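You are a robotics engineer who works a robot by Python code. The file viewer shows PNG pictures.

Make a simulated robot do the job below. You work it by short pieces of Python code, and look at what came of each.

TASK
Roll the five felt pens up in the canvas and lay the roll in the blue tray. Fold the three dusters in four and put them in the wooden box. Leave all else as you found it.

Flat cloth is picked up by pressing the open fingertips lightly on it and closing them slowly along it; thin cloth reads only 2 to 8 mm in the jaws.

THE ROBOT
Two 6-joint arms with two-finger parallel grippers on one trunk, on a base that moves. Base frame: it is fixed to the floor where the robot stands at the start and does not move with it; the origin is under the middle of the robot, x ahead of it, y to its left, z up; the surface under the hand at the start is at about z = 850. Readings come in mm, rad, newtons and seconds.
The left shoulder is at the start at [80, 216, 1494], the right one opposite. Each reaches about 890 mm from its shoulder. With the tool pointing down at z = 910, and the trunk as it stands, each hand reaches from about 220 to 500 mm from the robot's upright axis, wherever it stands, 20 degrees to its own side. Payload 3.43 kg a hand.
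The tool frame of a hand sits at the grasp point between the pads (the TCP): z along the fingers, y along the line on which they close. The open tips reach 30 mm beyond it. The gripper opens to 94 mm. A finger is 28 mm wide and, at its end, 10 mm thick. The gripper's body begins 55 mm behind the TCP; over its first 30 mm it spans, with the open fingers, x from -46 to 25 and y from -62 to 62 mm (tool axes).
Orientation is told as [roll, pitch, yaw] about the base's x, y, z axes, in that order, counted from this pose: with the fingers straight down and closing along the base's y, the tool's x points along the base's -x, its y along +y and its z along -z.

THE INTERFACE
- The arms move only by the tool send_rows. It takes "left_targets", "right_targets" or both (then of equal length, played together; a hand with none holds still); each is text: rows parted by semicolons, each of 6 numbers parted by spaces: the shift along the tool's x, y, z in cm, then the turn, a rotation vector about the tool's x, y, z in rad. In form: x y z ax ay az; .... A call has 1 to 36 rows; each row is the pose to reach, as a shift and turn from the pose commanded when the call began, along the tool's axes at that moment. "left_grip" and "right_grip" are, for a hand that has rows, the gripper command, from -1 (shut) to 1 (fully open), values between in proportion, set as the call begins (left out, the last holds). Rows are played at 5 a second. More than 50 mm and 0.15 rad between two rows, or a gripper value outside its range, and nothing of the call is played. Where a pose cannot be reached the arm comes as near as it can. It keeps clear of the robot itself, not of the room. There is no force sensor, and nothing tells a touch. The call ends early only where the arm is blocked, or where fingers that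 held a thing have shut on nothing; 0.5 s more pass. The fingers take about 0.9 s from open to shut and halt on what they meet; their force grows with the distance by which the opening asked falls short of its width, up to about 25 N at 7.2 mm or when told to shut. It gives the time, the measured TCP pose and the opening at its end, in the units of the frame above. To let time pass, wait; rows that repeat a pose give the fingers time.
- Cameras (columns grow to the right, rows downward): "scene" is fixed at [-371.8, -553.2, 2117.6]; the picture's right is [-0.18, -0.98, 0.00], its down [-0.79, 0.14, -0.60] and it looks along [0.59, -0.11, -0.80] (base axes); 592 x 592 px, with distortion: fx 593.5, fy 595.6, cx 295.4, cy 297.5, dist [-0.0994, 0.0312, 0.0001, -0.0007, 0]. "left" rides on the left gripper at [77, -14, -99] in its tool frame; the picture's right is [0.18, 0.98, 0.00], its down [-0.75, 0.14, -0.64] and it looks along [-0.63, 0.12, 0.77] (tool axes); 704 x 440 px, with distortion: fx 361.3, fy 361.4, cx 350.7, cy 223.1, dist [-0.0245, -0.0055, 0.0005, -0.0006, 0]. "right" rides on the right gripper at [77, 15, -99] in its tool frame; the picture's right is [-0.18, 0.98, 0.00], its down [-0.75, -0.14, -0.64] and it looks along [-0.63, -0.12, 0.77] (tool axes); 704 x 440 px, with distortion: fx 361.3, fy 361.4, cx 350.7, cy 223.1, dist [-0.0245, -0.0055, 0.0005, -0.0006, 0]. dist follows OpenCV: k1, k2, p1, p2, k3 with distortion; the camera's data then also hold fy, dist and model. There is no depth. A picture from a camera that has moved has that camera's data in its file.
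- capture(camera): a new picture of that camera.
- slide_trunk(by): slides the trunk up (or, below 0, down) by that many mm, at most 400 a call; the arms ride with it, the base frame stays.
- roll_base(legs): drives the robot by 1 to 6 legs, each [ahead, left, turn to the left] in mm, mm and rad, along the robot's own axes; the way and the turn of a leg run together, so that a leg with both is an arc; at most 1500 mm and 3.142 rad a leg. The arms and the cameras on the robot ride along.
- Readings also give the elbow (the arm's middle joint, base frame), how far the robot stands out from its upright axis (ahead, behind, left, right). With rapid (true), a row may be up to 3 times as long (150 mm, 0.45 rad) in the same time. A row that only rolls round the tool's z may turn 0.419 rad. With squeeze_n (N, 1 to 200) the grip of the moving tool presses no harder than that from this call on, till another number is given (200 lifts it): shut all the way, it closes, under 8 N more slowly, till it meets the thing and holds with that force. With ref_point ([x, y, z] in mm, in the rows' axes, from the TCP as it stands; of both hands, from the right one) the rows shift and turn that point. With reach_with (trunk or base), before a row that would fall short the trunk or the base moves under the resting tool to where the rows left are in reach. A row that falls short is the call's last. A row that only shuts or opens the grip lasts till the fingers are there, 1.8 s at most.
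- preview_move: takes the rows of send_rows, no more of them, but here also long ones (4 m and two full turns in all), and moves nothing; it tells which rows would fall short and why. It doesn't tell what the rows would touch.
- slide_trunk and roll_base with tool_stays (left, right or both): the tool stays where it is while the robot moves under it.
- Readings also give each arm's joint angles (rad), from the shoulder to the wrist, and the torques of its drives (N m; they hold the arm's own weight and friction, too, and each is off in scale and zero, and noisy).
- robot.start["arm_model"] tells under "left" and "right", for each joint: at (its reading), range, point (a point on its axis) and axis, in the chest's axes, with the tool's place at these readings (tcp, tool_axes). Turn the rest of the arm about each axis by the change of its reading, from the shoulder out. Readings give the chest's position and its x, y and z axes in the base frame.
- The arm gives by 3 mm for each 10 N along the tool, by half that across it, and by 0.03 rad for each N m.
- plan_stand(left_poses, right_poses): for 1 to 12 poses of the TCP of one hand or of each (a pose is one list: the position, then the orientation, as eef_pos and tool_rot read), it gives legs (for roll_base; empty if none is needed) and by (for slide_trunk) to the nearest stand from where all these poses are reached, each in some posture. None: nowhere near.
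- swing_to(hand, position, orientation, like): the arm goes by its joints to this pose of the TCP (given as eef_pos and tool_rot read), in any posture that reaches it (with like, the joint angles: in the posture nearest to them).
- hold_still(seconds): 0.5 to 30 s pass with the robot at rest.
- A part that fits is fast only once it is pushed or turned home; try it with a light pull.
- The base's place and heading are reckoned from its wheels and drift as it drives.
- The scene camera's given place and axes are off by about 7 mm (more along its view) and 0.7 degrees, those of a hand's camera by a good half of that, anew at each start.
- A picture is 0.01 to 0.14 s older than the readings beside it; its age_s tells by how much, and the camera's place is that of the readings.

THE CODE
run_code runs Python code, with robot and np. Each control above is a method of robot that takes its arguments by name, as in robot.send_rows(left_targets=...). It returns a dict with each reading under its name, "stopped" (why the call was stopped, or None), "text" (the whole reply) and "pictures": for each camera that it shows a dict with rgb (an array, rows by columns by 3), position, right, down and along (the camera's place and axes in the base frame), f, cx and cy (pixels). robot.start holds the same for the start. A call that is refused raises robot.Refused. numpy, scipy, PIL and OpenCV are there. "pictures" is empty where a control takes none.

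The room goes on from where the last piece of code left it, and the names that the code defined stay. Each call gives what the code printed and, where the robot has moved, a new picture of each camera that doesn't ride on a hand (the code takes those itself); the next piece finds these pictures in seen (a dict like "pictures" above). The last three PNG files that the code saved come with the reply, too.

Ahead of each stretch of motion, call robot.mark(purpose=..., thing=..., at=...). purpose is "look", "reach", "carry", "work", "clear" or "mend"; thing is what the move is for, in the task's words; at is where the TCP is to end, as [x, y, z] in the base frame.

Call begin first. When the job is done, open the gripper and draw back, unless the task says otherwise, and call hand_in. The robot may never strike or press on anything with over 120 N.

Request:
begin()

```text
The code runs in /workdir/runs/start0.
clock: 0.0
left_eef_pos: [530.0, -42.6, 1038.9]
left_tool_rot: [0.0, 0.0, 0.0]
left_grip_width: 94.0
left_joint angles: [-0.52, 0.49, 0.0, 1.361, 0.0, -1.852, 0.52]
left_joint torques: [0.05, 16.47, -0.35, 4.74, 0.16, 0.03, 0.23]
left_elbow: [256.0, 114.0, 1192.0]
right_eef_pos: [304.5, -438.4, 1028.3]
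right_tool_rot: [-0.004, -0.005, 0.0]
right_grip_width: 94.0
right_joint angles: [0.782, -0.068, 0.0, 2.084, 0.002, -2.011, -0.782]
right_joint torques: [-0.9, 8.01, -0.2, 7.29, 0.03, 0.12, 0.06]
right_elbow: [89.0, -224.0, 1130.0]
trunk travel left (down, up): [-826.0, 14.0]
robot x, y, heading: [-0.6, 0.2, -0.002]
stands out: [580.0, 330.0, 310.0, 500.0]
chest position: [0.3, -0.1, 1494.1]
chest axes: [[1.0, 0.0, -0.0002], [0.0, 1.0, 0.0001], [0.0002, -0.0001, 1.0]]
at 0 s; pictures: scene
```

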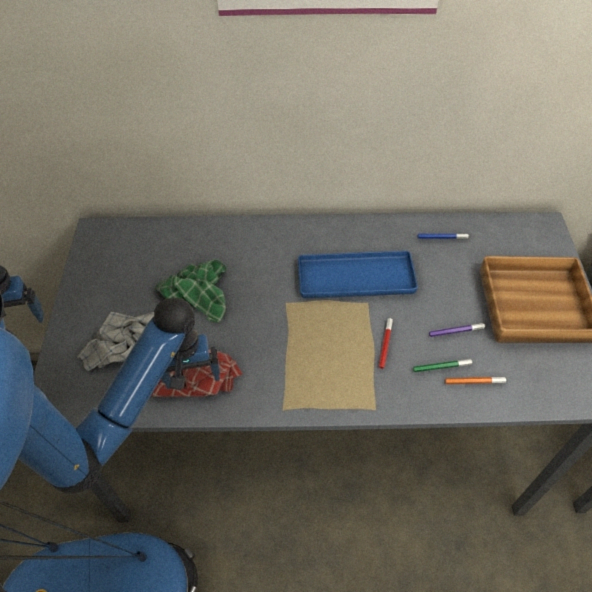

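```python
import numpy as np, cv2, json
from PIL import Image
print(robot.start.keys())
for k,v in robot.start.items():
    if k not in('pictures','text'): print(k,v)
p=robot.start['pictures']['scene']
print({k:v for k,v in p.items() if k!='rgb'})
Image.fromarray(p['rgb']).resize((1776,1776),Image.LANCZOS).crop((0,550,1776,1400)).save('s0.png')
l=robot.capture(camera='left'); r=robot.capture(camera='right')
print(l['text'])
print({k:v for k,v in l['pictures']['left'].items() if k!='rgb'})
Image.fromarray(l['pictures']['left']['rgb']).save('l0.png')
Image.fromarray(r['pictures']['right']['rgb']).save('r0.png')
```

```text
dict_keys(['stopped', 'text', 'clock', 'left_eef_pos', 'left_tool_rot', 'left_grip_width', 'left_joint angles', 'left_joint torques', 'left_elbow', 'right_eef_pos', 'right_tool_rot', 'right_grip_width', 'right_joint angles', 'right_joint torques', 'right_elbow', 'trunk travel left (down, up)', 'robot x, y, heading', 'stands out', 'chest position', 'chest axes', 'pictures', 'arm_model'])
stopped None
clock 0.0
left_eef_pos [530.0, -42.6, 1038.9]
left_tool_rot [0.0, 0.0, 0.0]
left_grip_width 94.0
left_joint angles [-0.52, 0.49, 0.0, 1.361, 0.0, -1.852, 0.52]
left_joint torques [0.05, 16.47, -0.35, 4.74, 0.16, 0.03, 0.23]
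left_elbow [256.0, 114.0, 1192.0]
right_eef_pos [304.5, -438.4, 1028.3]
right_tool_rot [-0.004, -0.005, 0.0]
right_grip_width 94.0
right_joint angles [0.782, -0.068, 0.0, 2.084, 0.002, -2.011, -0.782]
right_joint torques [-0.9, 8.01, -0.2, 7.29, 0.03, 0.12, 0.06]
right_elbow [89.0, -224.0, 1130.0]
trunk travel left (down, up) [-826.0, 14.0]
robot x, y, heading [-0.6, 0.2, -0.002]
stands out [580.0, 330.0, 310.0, 500.0]
chest position [0.3, -0.1, 1494.1]
chest axes [[1.0, 0.0, -0.0002], [0.0, 1.0, 0.0001], [0.0002, -0.0001, 1.0]]
arm_model {'left': {'at': [-0.52098, 0.49026, 0.0, 1.36066, 0.0, -1.85127, 0.52028], 'range': [[-1.8675, 1.8675], [-1.15192, 2.16421], [0.0, 0.0], [0.03491, 2.56563], [-2.86234, 2.86234], [-2.00713, 2.00713], [-3.00197, 3.00197]], 'point': [[79.7, 215.8, 102.1], [79.7, 215.8, 0.2], [124.1, 190.3, -95.7], [256.1, 114.6, -302.1], [349.7, 60.9, -309.5], [529.7, -42.4, -249.8], [529.7, -42.4, -319.8]], 'axis': [[-0.0002, 0.0001, 1.0], [-0.4977, -0.8674, 0.0], [0.0, 0.0, 0.0], [-0.4977, -0.8674, 0.0], [-0.8335, 0.4783, -0.2766], [-0.4977, -0.8674, 0.0], [0.0003, -0.0002, 1.0]], 'slides': [False, False, False, False, False, False, False], 'tcp': [529.6, -42.4, -454.8], 'tool_axes': [[-1.0, 0.0006, 0.0003], [0.0006, 1.0, 0.0002], [-0.0003, 0.0002, -1.0]]}, 'right': {'at': [0.78226, -0.06807, 0.0, 2.08427, 0.00105, -2.00992, -0.78103], 'range': [[-1.8675, 1.8675], [-1.15192, 2.16421], [0.0, 0.0], [0.03491, 2.56563], [-2.86234, 2.86234], [-2.00713, 2.00713], [-3.00197, 3.00197]], 'point': [[79.7, -215.5, 102.1], [79.7, -215.5, 0.2], [74.5, -210.3, -108.2], [88.5, -224.2, -363.9], [164.8, -300.1, -353.5], [303.1, -437.4, -260.4], [303.4, -437.7, -330.4]], 'axis': [[0.0002, -0.0001, -1.0], [-0.7049, -0.7093, -0.0001], [0.0, 0.0, 0.0], [-0.7049, -0.7093, -0.0001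], [0.64, -0.6361, 0.431], [-0.7046, -0.7096, -0.001], [0.0052, -0.0038, -1.0]], 'slides': [False, False, False, False, False, False, False], 'tcp': [304.1, -438.2, -465.4], 'tool_axes': [[-1.0, 0.0008, -0.0052], [0.0008, 1.0, -0.0038], [0.0052, -0.0038, -1.0]]}}
{'position': array([-371.8, -553.2, 2117.6]), 'right': array([-0.1803, -0.9836,  0.    ]), 'down': array([-0.7879,  0.1445, -0.5986]), 'along': array([ 0.5888, -0.108 , -0.801 ]), 'f': 593.5, 'cx': 295.4, 'cy': 297.5, 'fy': 595.6, 'dist': array([-0.0994,  0.0312,  0.0001, -0.0007,  0.    ]), 'model': 'radial', 'age_s': 0.017}
taken
{'position': array([ 452.5,  -56.5, 1137.8]), 'right': array([-1.831e-01,  9.831e-01, -1.000e-04]), 'down': array([0.7537, 0.1404, 0.642 ]), 'along': array([ 0.6312,  0.1174, -0.7667]), 'f': 361.3, 'cx': 350.7, 'cy': 223.1, 'fy': 361.4, 'dist': array([-0.0245, -0.0055,  0.0005, -0.0006,  0.    ]), 'model': 'radial', 'age_s': 0.036}
at 0 s; pictures: s0.png, l0.png, r0.png
```

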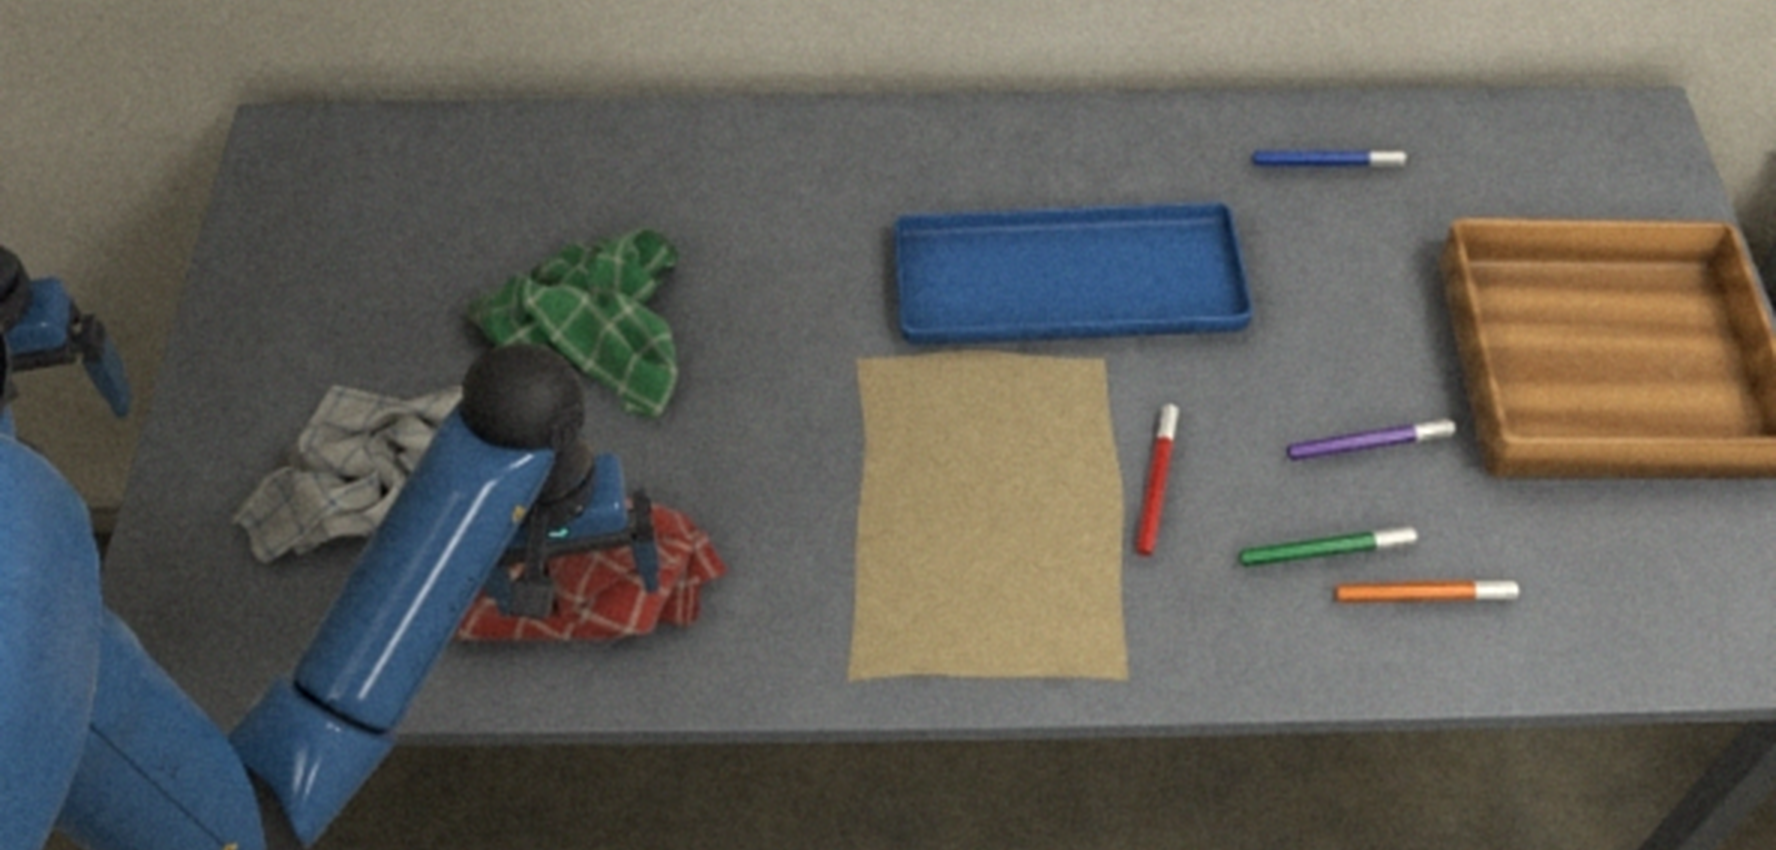

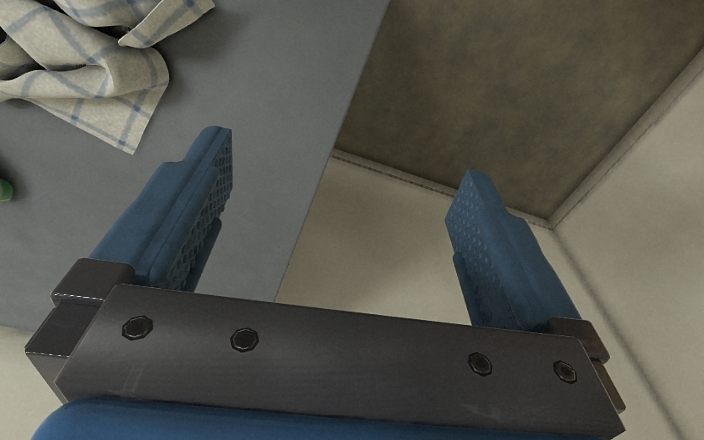

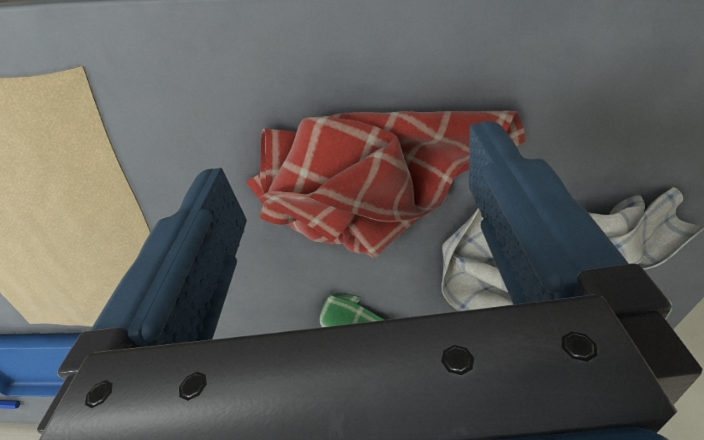

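```python
lib = r'''
import numpy as np, cv2
from PIL import Image, ImageDraw
from scipy.spatial.transform import Rotation as Rot, Slerp
def camK(p):
    return np.array([[p['f'],0,p['cx']],[0,p.get('fy',p['f']),p['cy']],[0,0,1.]]), np.array(p.get('dist',np.zeros(5)),float)
def camR(p):
    M=np.array([p['right'],p['down'],p['along']],float)
    u,s,vt=np.linalg.svd(M); return u@vt
def proj(p,P):
    P=np.asarray(P,float); sh=P.shape[:-1]; P=P.reshape(-1,3)
    c=(P-p['position'])@camR(p).T
    K,d=camK(p)
    z=np.where(c[:,2]>1,c[:,2],np.nan)
    x=c[:,0]/z;y=c[:,1]/z;r2=x*x+y*y
    k1,k2,p1,p2,k3=d
    f=1+k1*r2+k2*r2**2+k3*r2**3
    xd=x*f+2*p1*x*y+p2*(r2+2*x*x); yd=y*f+p1*(r2+2*y*y)+2*p2*x*y
    out=np.stack([K[0,0]*xd+K[0,2],K[1,1]*yd+K[1,2]],-1)
    out[~(r2<2.2)]=-1e4
    return out.reshape(sh+(2,))
def ray(p,uv):
    K,d=camK(p); uv=np.asarray(uv,float).reshape(-1,1,2)
    n=cv2.undistortPoints(uv,K,d).reshape(-1,2)
    v=np.c_[n,np.ones(len(n))]@camR(p)
    return v/np.linalg.norm(v,axis=1,keepdims=True)
def back(p,uv,z=850.):
    v=ray(p,uv); t=(z-p['position'][2])/v[:,2]
    o=p['position']+v*t[:,None]
    return o[0] if np.ndim(uv)==1 else o
def tri(obs):
    A=np.zeros((3,3));b=np.zeros(3)
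    for p,uv in obs:
        v=ray(p,uv)[0];M=np.eye(3)-np.outer(v,v);A+=M;b+=M@p['position']
    X=np.linalg.solve(A,b)
    res=[float(np.linalg.norm(np.cross(ray(p,uv)[0],X-p['position']))) for p,uv in obs]
    return X,res
def ortho(p,x0,x1,y0,y1,s=1.5,z=850.,grid=50,name=None,pts=None,gain=1.0):
    # picture up = +x, picture right = -y
    W=int((y1-y0)*s);H=int((x1-x0)*s)
    yy,xx=np.meshgrid(y1-np.arange(W)/s,x1-np.arange(H)/s)
    uv=proj(p,np.stack([xx,yy,np.full_like(xx,z)],-1)).astype(np.float32)
    im=cv2.remap(p['rgb'],uv[...,0],uv[...,1],cv2.INTER_CUBIC)
    if gain!=1: im=np.clip(im.astype(float)*gain,0,255).astype(np.uint8)
    if name:
        I=Image.fromarray(im.copy()).convert('RGBA');O=Image.new('RGBA',I.size,(0,0,0,0));D=ImageDraw.Draw(O)
        if grid:
            for x in range(int(np.ceil(x0/grid))*grid,int(x1)+1,grid):
                D.line([(0,(x1-x)*s),(W,(x1-x)*s)],fill=(255,255,0,50));D.text((2,(x1-x)*s-11),str(x),fill=(255,255,0,255))
            for y in range(int(np.ceil(y0/grid))*grid,int(y1)+1,grid):
                D.line([((y1-y)*s,0),((y1-y)*s,H)],fill=(255,255,0,50));D.text(((y1-y)*s+2,2),str(y),fill=(255,255,0,255))
        for q in (pts if pts is not None else []):
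            u=(y1-q[1])*s;v=(x1-q[0])*s;D.ellipse([u-3,v-3,u+3,v+3],outline=(255,0,255,255),width=2)
        Image.alpha_composite(I,O).convert('RGB').save(name)
    return im
def crop(p,u0,v0,u1,v1,k,name,grid=20,gain=1.0,rot=False):
    im=p['rgb'][v0:v1,u0:u1]
    im=cv2.resize(im,None,fx=k,fy=k,interpolation=cv2.INTER_CUBIC)
    if gain!=1: im=np.clip(im.astype(float)*gain,0,255).astype(np.uint8)
    I=Image.fromarray(im).convert('RGBA');O=Image.new('RGBA',I.size,(0,0,0,0));D=ImageDraw.Draw(O)
    if grid:
        for u in range(-(-u0//grid)*grid,u1,grid):
            X=(u-u0+.5)*k;D.line([(X,0),(X,I.size[1])],fill=(255,255,0,40));D.text((X+2,2),str(u),fill=(255,255,0,255))
        for v in range(-(-v0//grid)*grid,v1,grid):
            Y=(v-v0+.5)*k;D.line([(0,Y),(I.size[0],Y)],fill=(255,255,0,40));D.text((2,Y-11),str(v),fill=(255,255,0,255))
    Image.alpha_composite(I,O).convert('RGB').save(name)
'''
open('lib1.py','w').write(lib); exec(lib)
S0=robot.start['pictures']['scene']; L0=l['pictures']['left']; R0=r['pictures']['right']
ortho(S0,100,900,-1500,50,s=1.15,name='o0.png')
ortho(R0,150,750,-750,-50,s=1.5,name='o1.png')
ortho(L0,300,900,-500,100,s=1.5,name='o2.png')
```

```text
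at 0 s; pictures: o0.png, o1.png, o2.png
```

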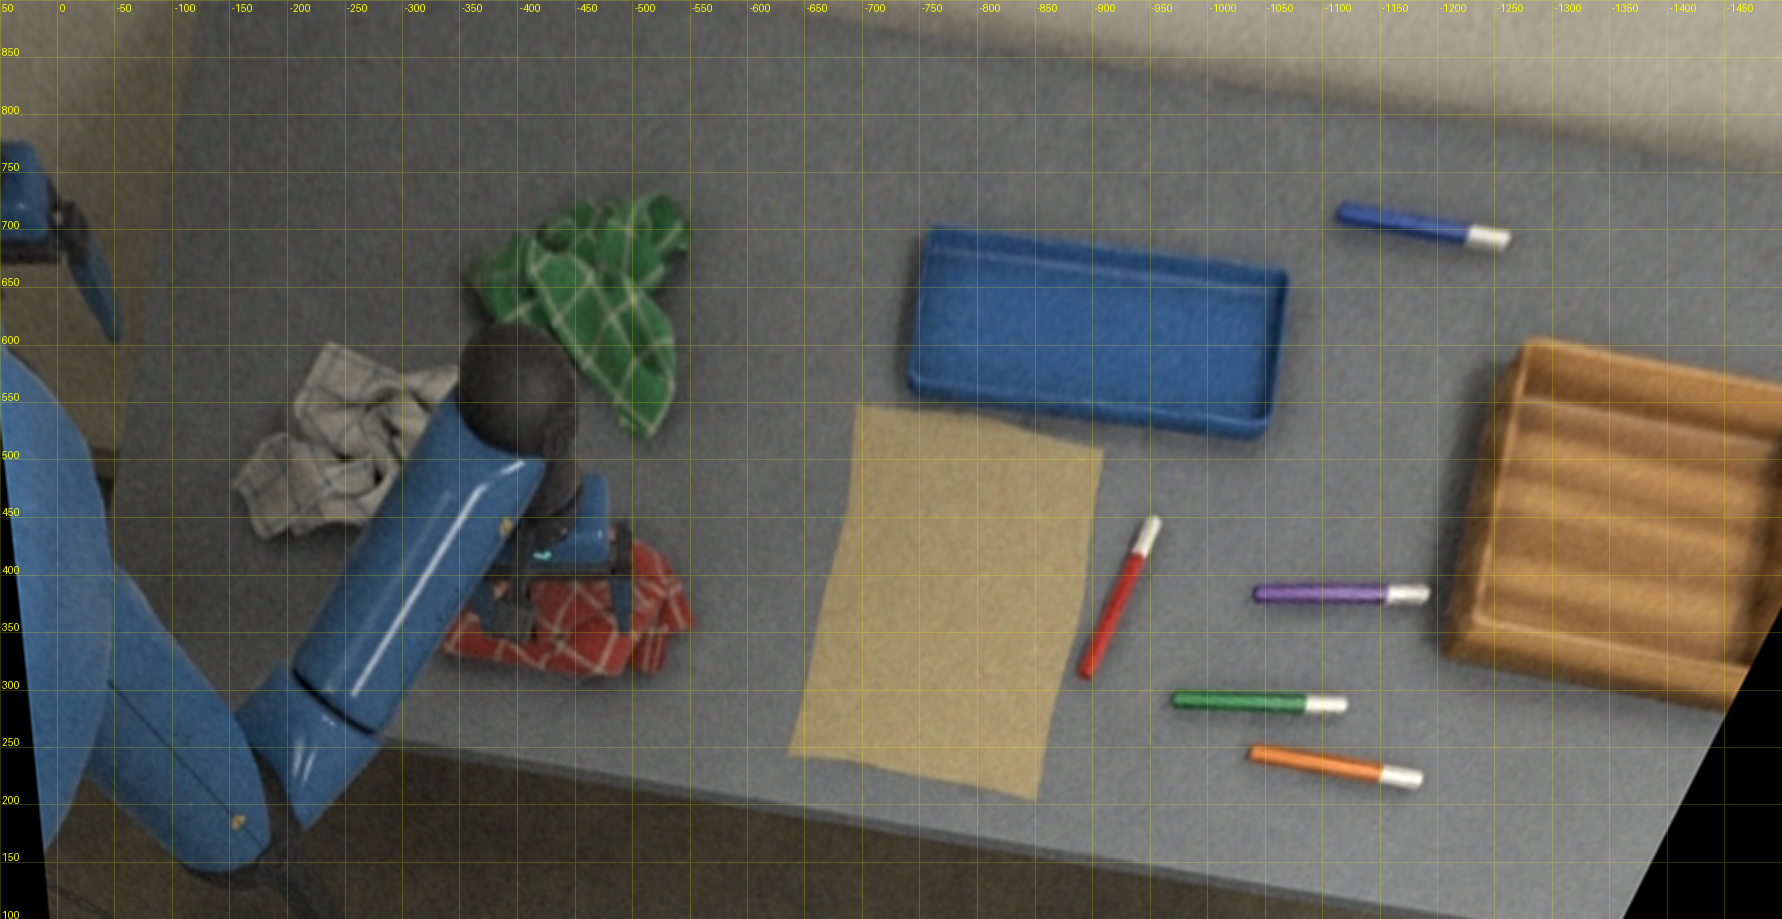

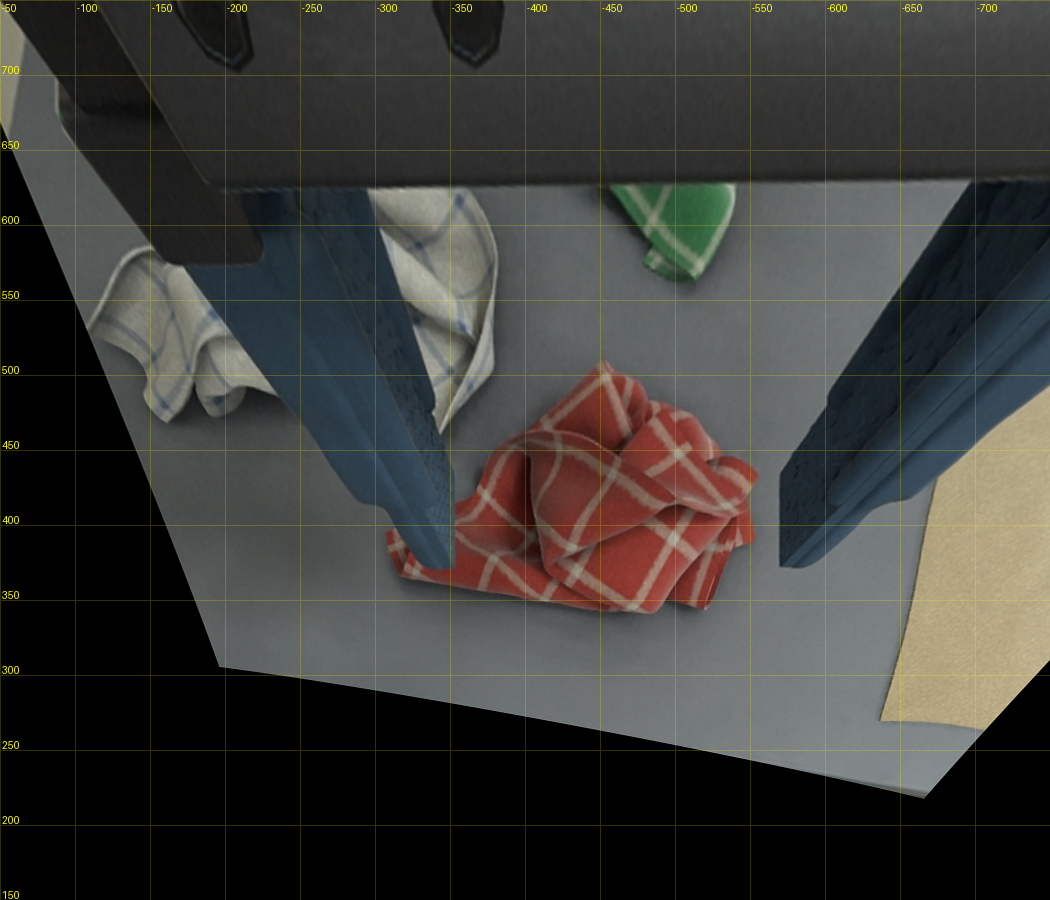

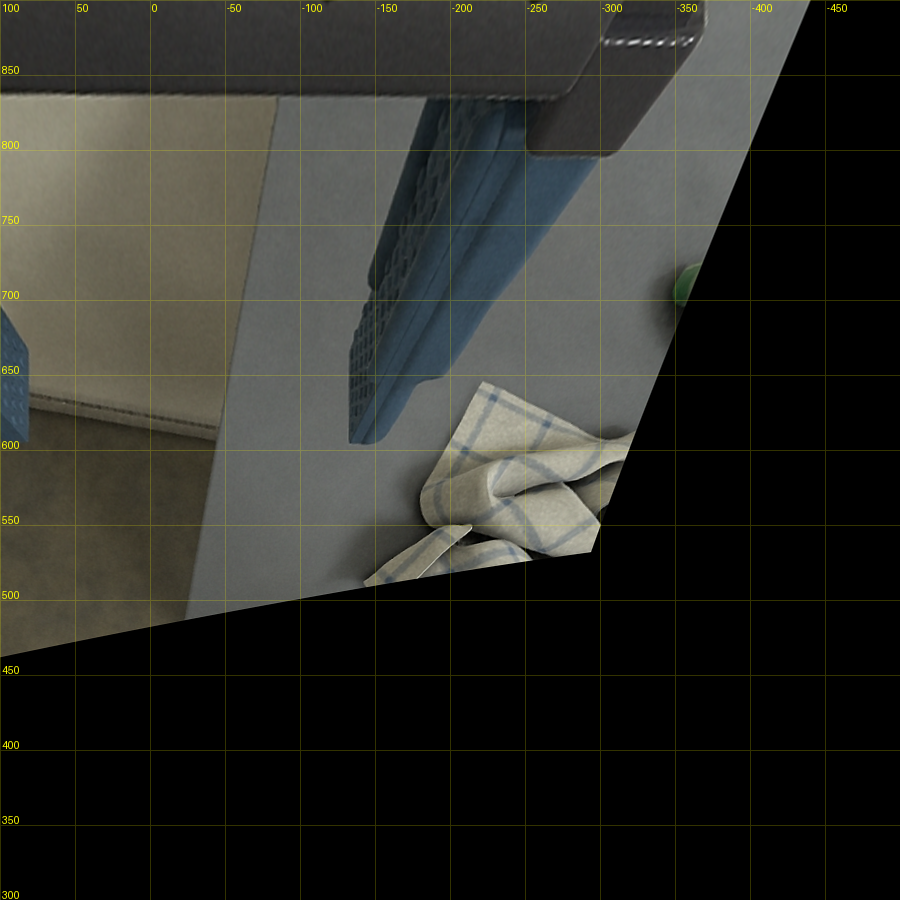

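```python
crop(S0,0,240,260,592,4,'c0.png',gain=1.5)
crop(S0,440,380,592,592,4,'c1.png',gain=1.8)
for z in (0,150,250): print(z,back(S0,[[197,580],[190,560],[150,535],[100,535],[30,552],[140,555],[52,546]],z).round())
print(back(S0,[[124,518],[518,513],[580,510]],0).round())
print(back(S0,[[80,216],[560,211],[130,428],[590,420],[35,375]],850).round())
print([m for m in dir(robot) if not m.startswith('_')])
print(robot.start['text'])
```

```text
0 [[  87. -303.    0.]
 [ 156. -285.    0.]
 [ 263. -154.    0.]
 [ 291.   20.    0.]
 [ 271.  264.    0.]
 [ 201. -117.    0.]
 [ 280.  188.    0.]]
150 [[  55. -321.  150.]
 [ 118. -304.  150.]
 [ 218. -183.  150.]
 [ 244.  -21.  150.]
 [ 225.  206.  150.]
 [ 160. -148.  150.]
 [ 234.  135.  150.]]
250 [[  33. -332.  250.]
 [  93. -317.  250.]
 [ 188. -202.  250.]
 [ 213.  -48.  250.]
 [ 195.  168.  250.]
 [ 133. -168.  250.]
 [ 203.  100.  250.]]
[[  338.   -66.     0.]
 [   97. -1450.     0.]
 [   60. -1679.     0.]]
[[  978.  -140.   850.]
 [  738. -1582.   850.]
 [  259.  -280.   850.]
 [   79. -1346.   850.]
 [  442.   -48.   850.]]
['Refused', 'start']
clock: 0.0
left_eef_pos: [530.0, -42.6, 1038.9]
left_tool_rot: [0.0, 0.0, 0.0]
left_grip_width: 94.0
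left_joint angles: [-0.52, 0.49, 0.0, 1.361, 0.0, -1.852, 0.52]
left_joint torques: [0.05, 16.47, -0.35, 4.74, 0.16, 0.03, 0.23]
left_elbow: [256.0, 114.0, 1192.0]
right_eef_pos: [304.5, -438.4, 1028.3]
right_tool_rot: [-0.004, -0.005, 0.0]
right_grip_width: 94.0
right_joint angles: [0.782, -0.068, 0.0, 2.084, 0.002, -2.011, -0.782]
right_joint torques: [-0.9, 8.01, -0.2, 7.29, 0.03, 0.12, 0.06]
right_elbow: [89.0, -224.0, 1130.0]
trunk travel left (down, up): [-826.0, 14.0]
robot x, y, heading: [-0.6, 0.2, -0.002]
stands out: [580.0, 330.0, 310.0, 500.0]
chest position: [0.3, -0.1, 1494.1]
chest axes: [[1.0, 0.0, -0.0002], [0.0, 1.0, 0.0001], [0.0002, -0.0001, 1.0]]
at 0 s; pictures: c0.png, c1.png
```

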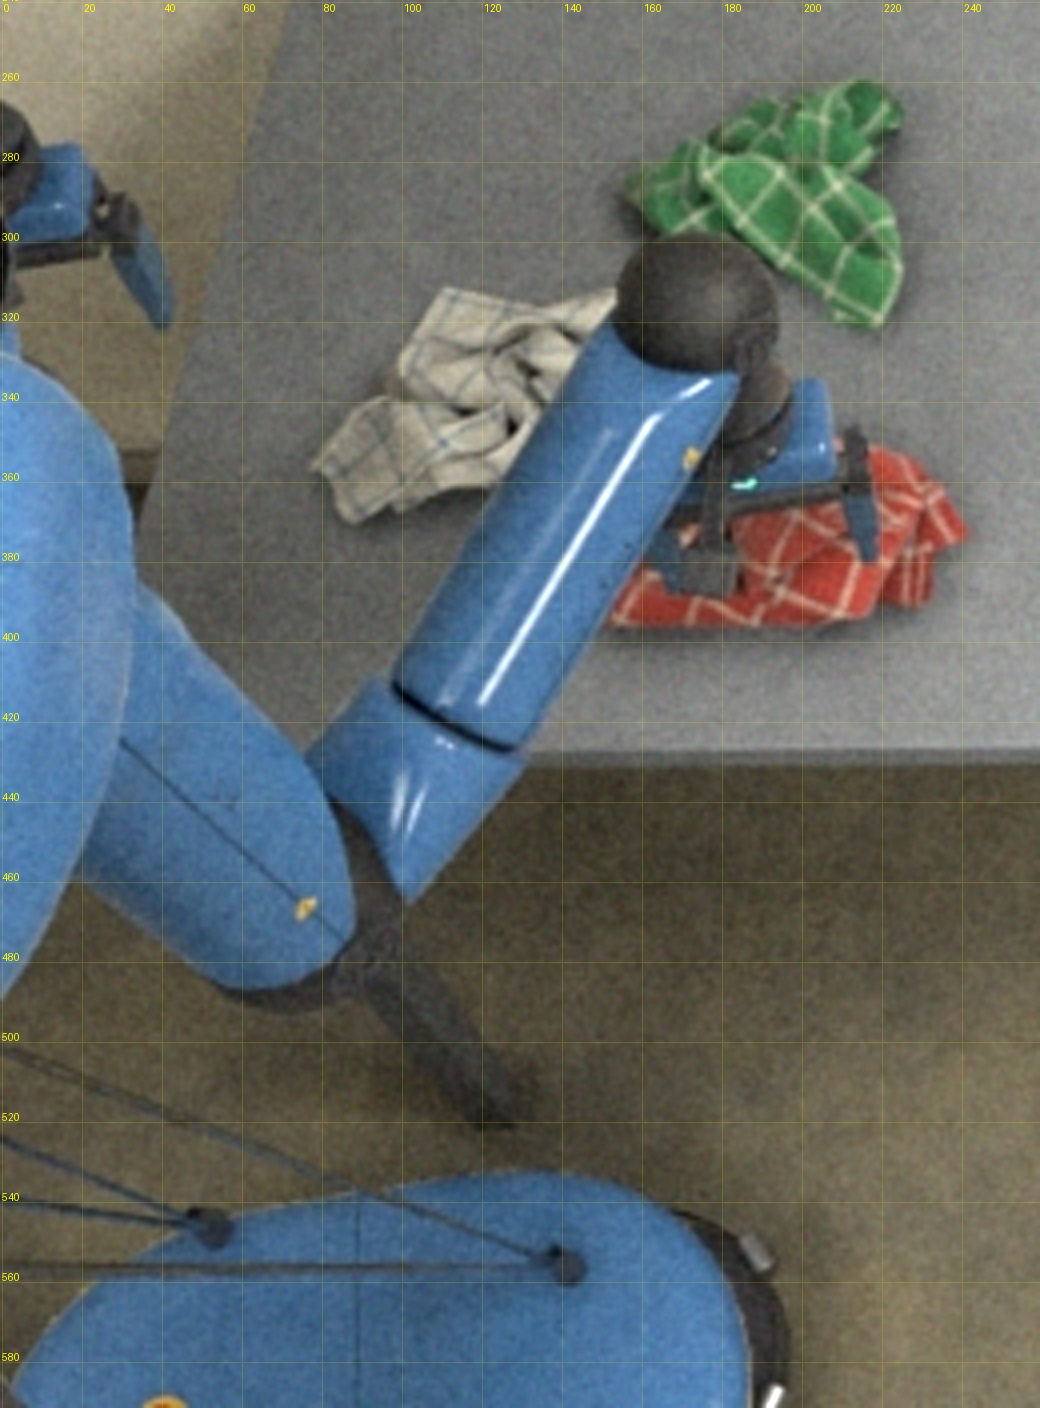

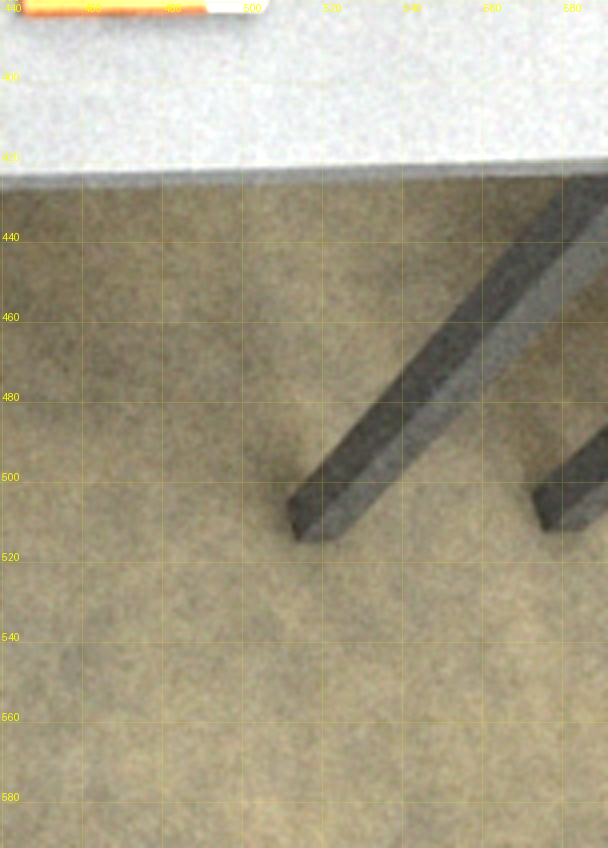

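```python
def plane(p,a,b):
    n=np.cross(ray(p,a)[0],ray(p,b)[0]);n/=np.linalg.norm(n);return n,n@p['position']
Rl=[plane(S0,[138,553],[0,501]),plane(S0,[138,556],[0,556])]
Ll=[plane(S0,[50,544],[0,524]),plane(S0,[50,546],[0,540])]
for i,(n,d) in enumerate(Rl):
    for j,(m,e) in enumerate(Ll):
        m=m*np.array([1,-1,1])
        print(i,j,[np.linalg.solve(np.array([n,m,[0,0,1]]),[d,e,z]).round() for z in (200,500,850,1200)])
# fingers in scene
for nm,pos in (('R',robot.start['right_eef_pos']),('L',robot.start['left_eef_pos'])):
    pos=np.array(pos)
    print(nm,proj(S0,[pos+[0,-52,-30],pos+[0,52,-30],pos+[0,0,205]]).round(1))
# fingers in hand cams
for p,pos in ((R0,robot.start['right_eef_pos']),(L0,robot.start['left_eef_pos'])):
    pos=np.array(pos)
    print(proj(p,[pos+[dx,dy,-30] for dy in(-47,47) for dx in (-14,-7,7,14)]).round(1))
crop(R0,170,100,560,280,4,'c0.png',gain=1.5)
crop(L0,170,100,560,280,4,'c1.png',gain=1.5)
```

```text
0 0 [array([197., -71., 200.]), array([154., -59., 500.]), array([104., -46., 850.]), array([  54.,  -32., 1200.])]
0 1 [array([202., -61., 200.]), array([143., -79., 500.]), array([  74., -101.,  850.]), array([   6., -123., 1200.])]
1 0 [array([166., -14., 200.]), array([103.,  36., 500.]), array([ 29.,  94., 850.]), array([ -45.,  152., 1200.])]
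1 1 [array([175.,  41., 200.]), array([106.,  58., 500.]), array([ 26.,  77., 850.]), array([ -53.,   96., 1200.])]
R [[211.  364.9]
 [163.2 372.3]
 [168.5 304.6]]
L [[ 34.2 305.8]
 [ -9.9 312.2]
 [-30.8 241.5]]
[[230.4 156.6]
 [237.  171.2]
 [249.2 197.9]
 [254.8 210.2]
 [468.5 115.8]
 [468.2 132.9]
 [467.6 163.9]
 [467.3 178.1]]
[[233.1 117.8]
 [233.4 134.7]
 [234.1 165.5]
 [234.4 179.6]
 [469.6 158.2]
 [463.1 172.7]
 [451.2 199.3]
 [445.7 211.6]]
at 0 s; pictures: c0.png, c1.png
```

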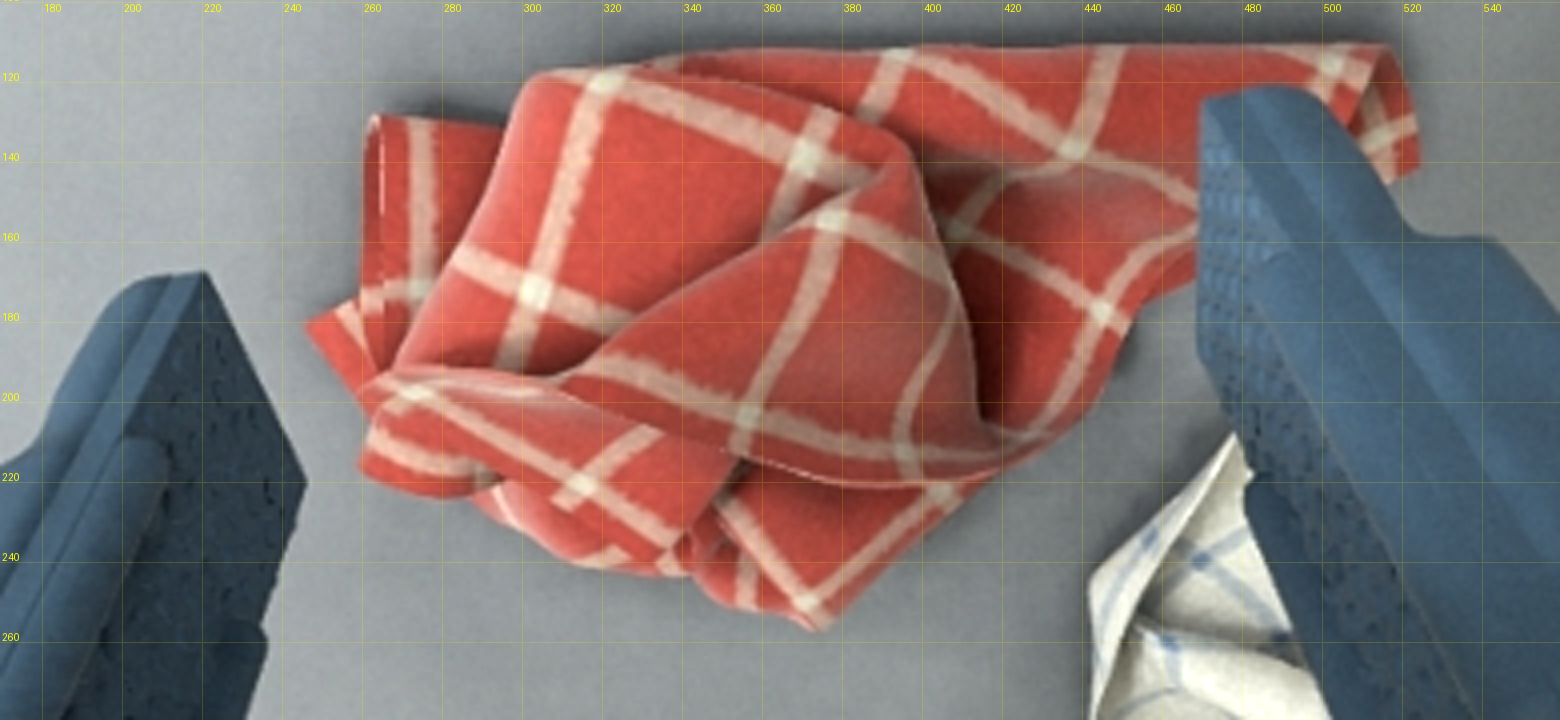

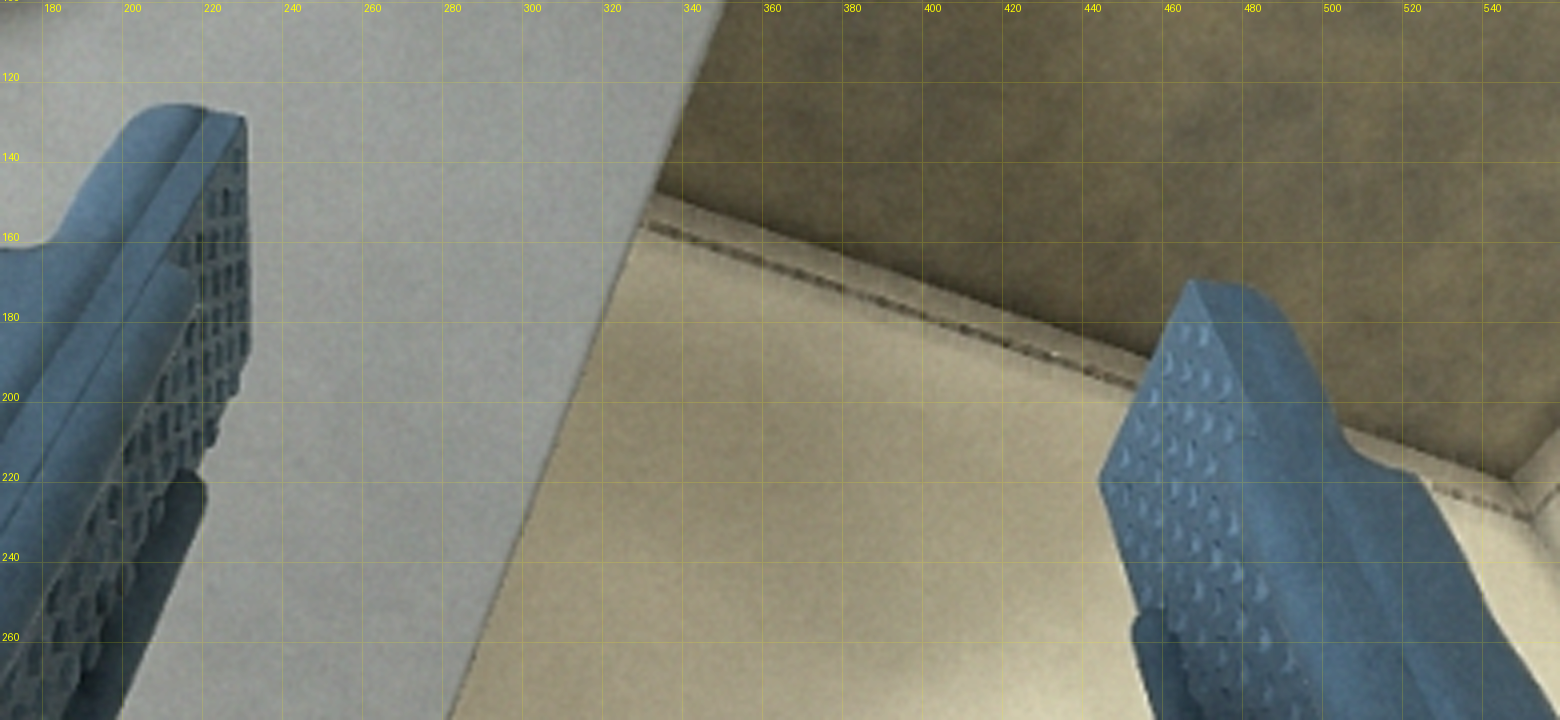

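```python
from scipy.optimize import least_squares
def adj(p,x):
    q=dict(p);R=Rot.from_rotvec(x[:3]).as_matrix()
    for k in('right','down','along'): q[k]=R@p[k]
    q['position']=p['position']+x[3:6];return q
pr=np.array(robot.start['right_eef_pos']);pl=np.array(robot.start['left_eef_pos'])
def res(x):
    q=adj(S0,x);z=x[6]
    P=[pr+[0,-52,-28],pr+[1,-1,205],pl+[0,-52,-28],back(R0,[83,66],z),back(L0,[133,154],z)]
    uv=[[217.5,379],[173.5,316.5],[39.5,320.5],[282.7,409.3],[110.8,311.3]]
    return np.r_[(proj(q,P)-uv).ravel()/1.0,x[:3]/0.012,x[3:6]/7,(z-850)/5]
f=least_squares(res,np.r_[np.zeros(6),850]);print(f.x.round(4),f.fun.round(1))
SX=f.x[:6].copy();S=adj(S0,SX)
e=back(S,[[80,216],[560,211],[135,427],[590,419.5]],850);print(e.round())
print(np.degrees(np.arctan2(*(e[0]-e[1])[:2])),np.degrees(np.arctan2(*(e[2]-e[3])[:2])))
lib2=r'''
TH=-0.169
RT=Rot.from_euler('z',TH).as_matrix()   # table axes -> base axes
def T2B(p): return np.asarray(p,float)@RT.T
def B2T(p): return np.asarray(p,float)@RT
def camT(p):
    q=dict(p)
    for k in('right','down','along','position'): q[k]=B2T(p[k])
    return q
R0T=np.diag([-1.,1,-1])
def rpy2R(r): return Rot.from_euler('xyz',r).as_matrix()@R0T
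def R2rpy(R): return Rot.from_matrix(R@R0T).as_euler('xyz')
'''
open('lib2.py','w').write(lib2);exec(lib2)
ST=camT(S)
print(B2T(e).round())
ortho(ST,300,1060,-1480,100,s=1.15,name='o0.png')
```

```text
[ 1.070000e-02 -1.690000e-02 -2.600000e-03  1.714500e+00 -3.008800e+00
  7.431800e+00  8.552092e+02] [-1.3 -2.3  0.4  0.9  0.5 -1.4  1.9  1.3 -1.6  1.2  0.9 -1.4 -0.2  0.2
 -0.4  1.1  1. ]
[[ 1041.  -121.   850.]
 [  772. -1587.   850.]
 [  295.  -278.   850.]
 [  104. -1341.   850.]]
10.37656753304827 10.177844370056366
[[ 1046.    55.   850.]
 [ 1028. -1434.   850.]
 [  337.  -225.   850.]
 [  328. -1305.   850.]]
at 0 s; pictures: o0.png
```

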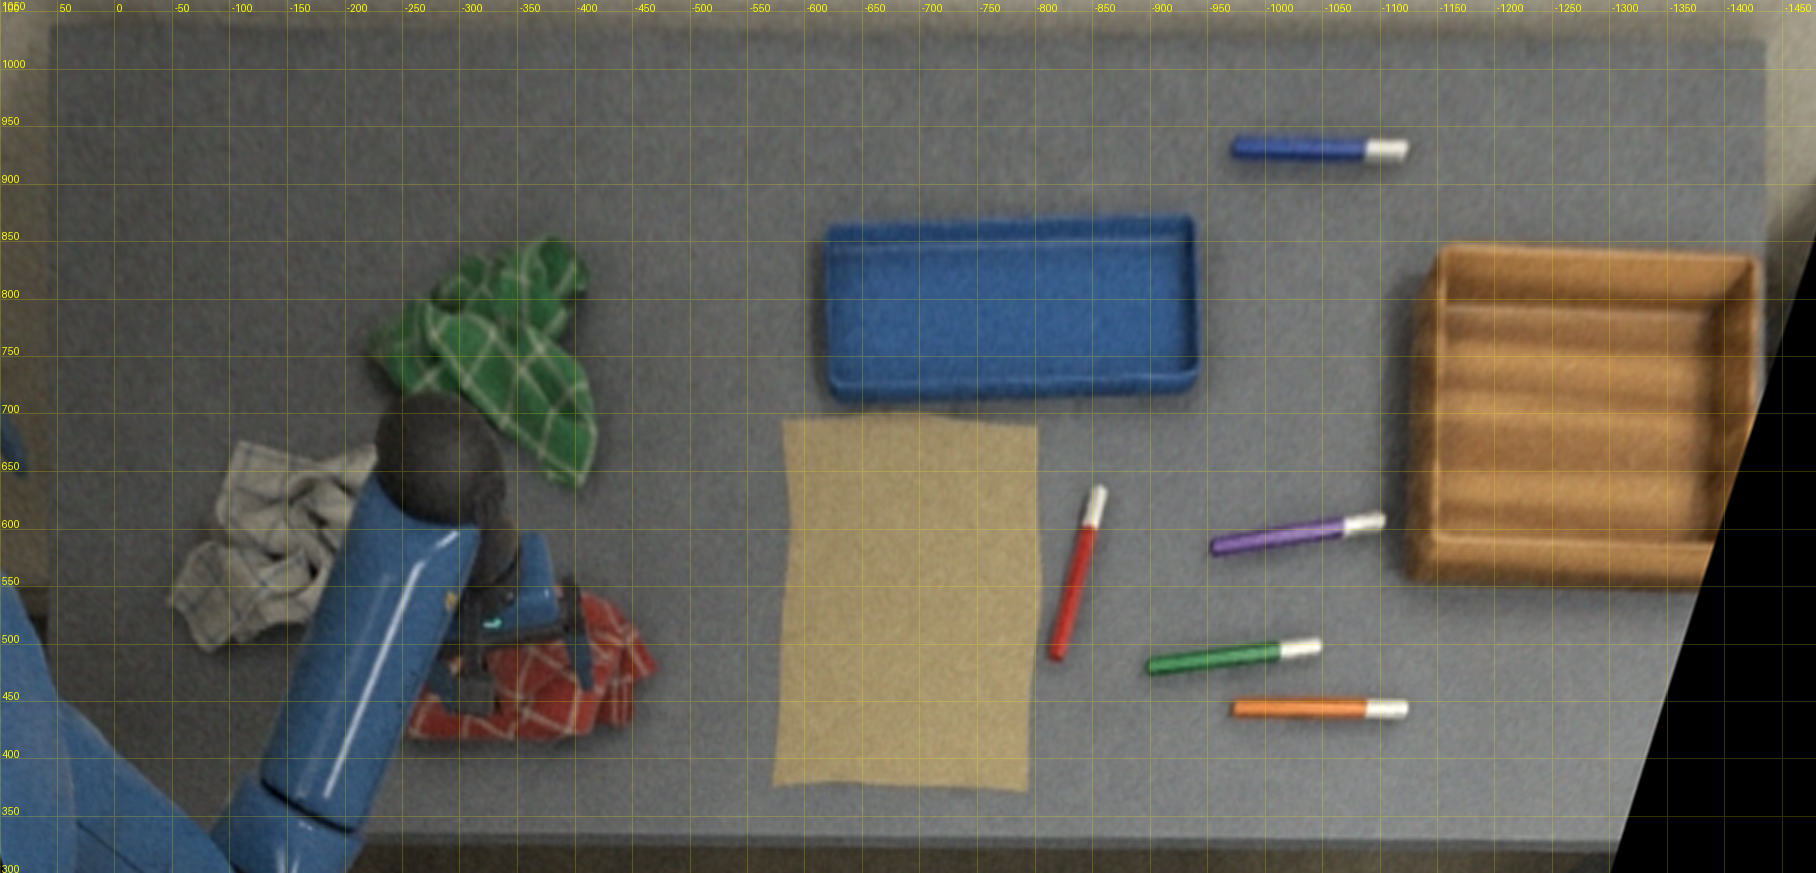

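```python
lib2=lib2.replace('TH=-0.169','TH=-0.178');open('lib2.py','w').write(lib2);exec(lib2)
ST=camT(S)
lib3=r'''
AM=robot.start['arm_model']
def Rt(yaw=0,tilt=0,side=0):
    # degrees, table axes: spin about the tool axis, then lean the fingers toward +u (tilt) and +v (side)
    return Rot.from_rotvec(np.radians([side,-tilt,0])).as_matrix()@Rot.from_euler('z',yaw,degrees=True).as_matrix()@R0T
def fk(h,q,full=False):
    m=AM[h];R=np.eye(3);t=np.zeros(3);pts=[];axs=[]
    for i in range(7):
        a=np.array(m['axis'][i],float);p=np.array(m['point'][i],float)
        pts.append(R@p+t);axs.append(R@a)
        if i==2: continue
        Ri=Rot.from_rotvec(a/np.linalg.norm(a)*(q[i]-m['at'][i])).as_matrix()
        t=R@(p-Ri@p)+t;R=R@Ri
    P=R@np.array(m['tcp'])+t;RR=R@np.array(m['tool_axes']).T
    return (P,RR,np.array(pts),np.array(axs)) if full else (P,RR)
JI=[0,1,3,4,5,6]
def ik(h,P,R,q0,it=60):
    q=np.array(q0,float);rg=np.array(AM[h]['range'])
    for _ in range(it):
        p,r,pts,axs=fk(h,q,True)
        e=np.r_[P-p,200*Rot.from_matrix(R@r.T).as_rotvec()]
        if np.linalg.norm(e)<0.05: break
        J=np.array([np.r_[np.cross(axs[i],p-pts[i]),200*axs[i]] for i in JI]).T
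        dq=np.linalg.solve(J.T@J+25*np.eye(6),J.T@e);dq*=min(1,0.3/np.abs(dq).max())
        q[JI]+=dq;q=np.clip(q,rg[:,0],rg[:,1])
    return q,float(np.linalg.norm(e))
def margin(h,q):
    rg=np.array(AM[h]['range'])[JI];return float(np.minimum(q[JI]-rg[:,0],rg[:,1]-q[JI]).min())
def reach(h,P,R,chest,q0=None):
    # chest=(u,v,z), facing the table
    if q0 is None: q0=[0,0.3,0,1.3,0,-1.5,0]
    q,e=ik(h,np.array(P,float)-chest,R,q0,150)
    return q.round(2),round(e,1),round(margin(h,q),2),(fk(h,q,True)[2][3]+chest).round()
'''
open('lib3.py','w').write(lib3);exec(lib3)
ortho(ST,400,1000,-1200,-750,s=2.2,z=858,name='o0.png')
ch=np.array([180,-740,1494.])
for h,P,R in [('right',(445,-1050,880),Rt(90)),('right',(445,-1050,980),Rt(90)),('right',(600,-1030,880),Rt(90)),('right',(600,-690,1000),Rt(90)),('right',(560,-835,880),Rt(-12)),
  ('right',(385,-780,880),Rt(0)),('left',(385,-600,880),Rt(0)),('right',(690,-780,880),Rt(90)),('left',(690,-600,880),Rt(-90)),('right',(790,-770,900),Rt(90,20)),('left',(560,-480,1120),Rt(0,35))]:
    print(h,P,reach(h,P,R,ch))
for dz in(150,180,210):
    print(dz,reach('right',(920,-1030,880),Rt(90,10),ch-[0,0,dz]),reach('left',(560,-480,1120-dz),Rt(0,35),ch-[0,0,dz]))
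```

```text
right (445, -1050, 880) (array([ 0.47, -0.4 ,  0.  ,  1.89,  0.  , -1.5 , -2.04]), 0.0, 0.51, array([ 165., -907., 1146.]))
right (445, -1050, 980) (array([ 0.47, -0.41,  0.  ,  2.21,  0.  , -1.81, -2.04]), 0.0, 0.2, array([ 162., -906., 1147.]))
right (600, -1030, 880) (array([ 0.22, -0.01,  0.  ,  1.56,  0.  , -1.54, -1.79]), 0.0, 0.47, array([ 291., -962., 1131.]))
right (600, -690, 1000) (array([-0.66,  0.22,  0.  ,  1.64,  0.  , -1.86, -0.91]), 0.0, 0.14, array([ 352., -884., 1149.]))
right (560, -835, 880) (array([-0.38, -0.08,  0.  ,  1.63,  0.  , -1.55,  0.59]), 0.0, 0.46, array([ 266., -953., 1130.]))
right (385, -780, 880) (array([-0.95, -0.38,  0.  ,  1.88,  0.  , -1.5 ,  0.95]), 0.0, 0.5, array([  202., -1036.,  1144.]))
left (385, -600, 880) (array([-0.54, -0.56,  0.  ,  1.99,  0.  , -1.42,  0.54]), 0.0, 0.58, array([ 121., -440., 1168.]))
right (690, -780, 880) (array([-0.39,  0.34,  0.  ,  1.1 ,  0.  , -1.44, -1.18]), 0.0, 0.57, array([ 403., -897., 1165.]))
left (690, -600, 880) (array([-0.17,  0.25,  0.  ,  1.23, -0.  , -1.48, -1.4 ]), 0.0, 0.53, array([ 382., -546., 1152.]))
right (790, -770, 900) (array([-0.38,  0.45,  0.  ,  0.95, -0.15, -1.08, -1.14]), 0.0, 0.92, array([ 435., -885., 1183.]))
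left (560, -480, 1120) (array([ 0.24, -0.37,  0.  ,  2.53,  0.14, -1.56, -0.2 ]), 0.0, 0.04, array([ 165., -547., 1143.]))
150 (array([ 0.12,  1.  ,  0.  ,  0.39,  0.02, -1.21, -1.7 ]), 0.0, 0.35, array([ 582., -994., 1178.])) (array([ 0.24, -0.37,  0.  ,  2.53,  0.14, -1.56, -0.2 ]), 0.0, 0.04, array([ 165., -547.,  993.]))
180 (array([ 0.12,  0.93,  0.  ,  0.61,  0.02, -1.37, -1.69]), 0.0, 0.58, array([ 570., -993., 1127.])) (array([ 0.24, -0.37,  0.  ,  2.53,  0.14, -1.56, -0.2 ]), 0.0, 0.04, array([ 165., -547.,  963.]))
210 (array([ 0.12,  0.91,  0.  ,  0.74,  0.02, -1.48, -1.69]), 0.0, 0.53, array([ 567., -992., 1092.])) (array([ 0.24, -0.37,  0.  ,  2.53,  0.14, -1.56, -0.2 ]), 0.0, 0.04, array([ 165., -547.,  933.]))
at 0 s; pictures: o0.png
```

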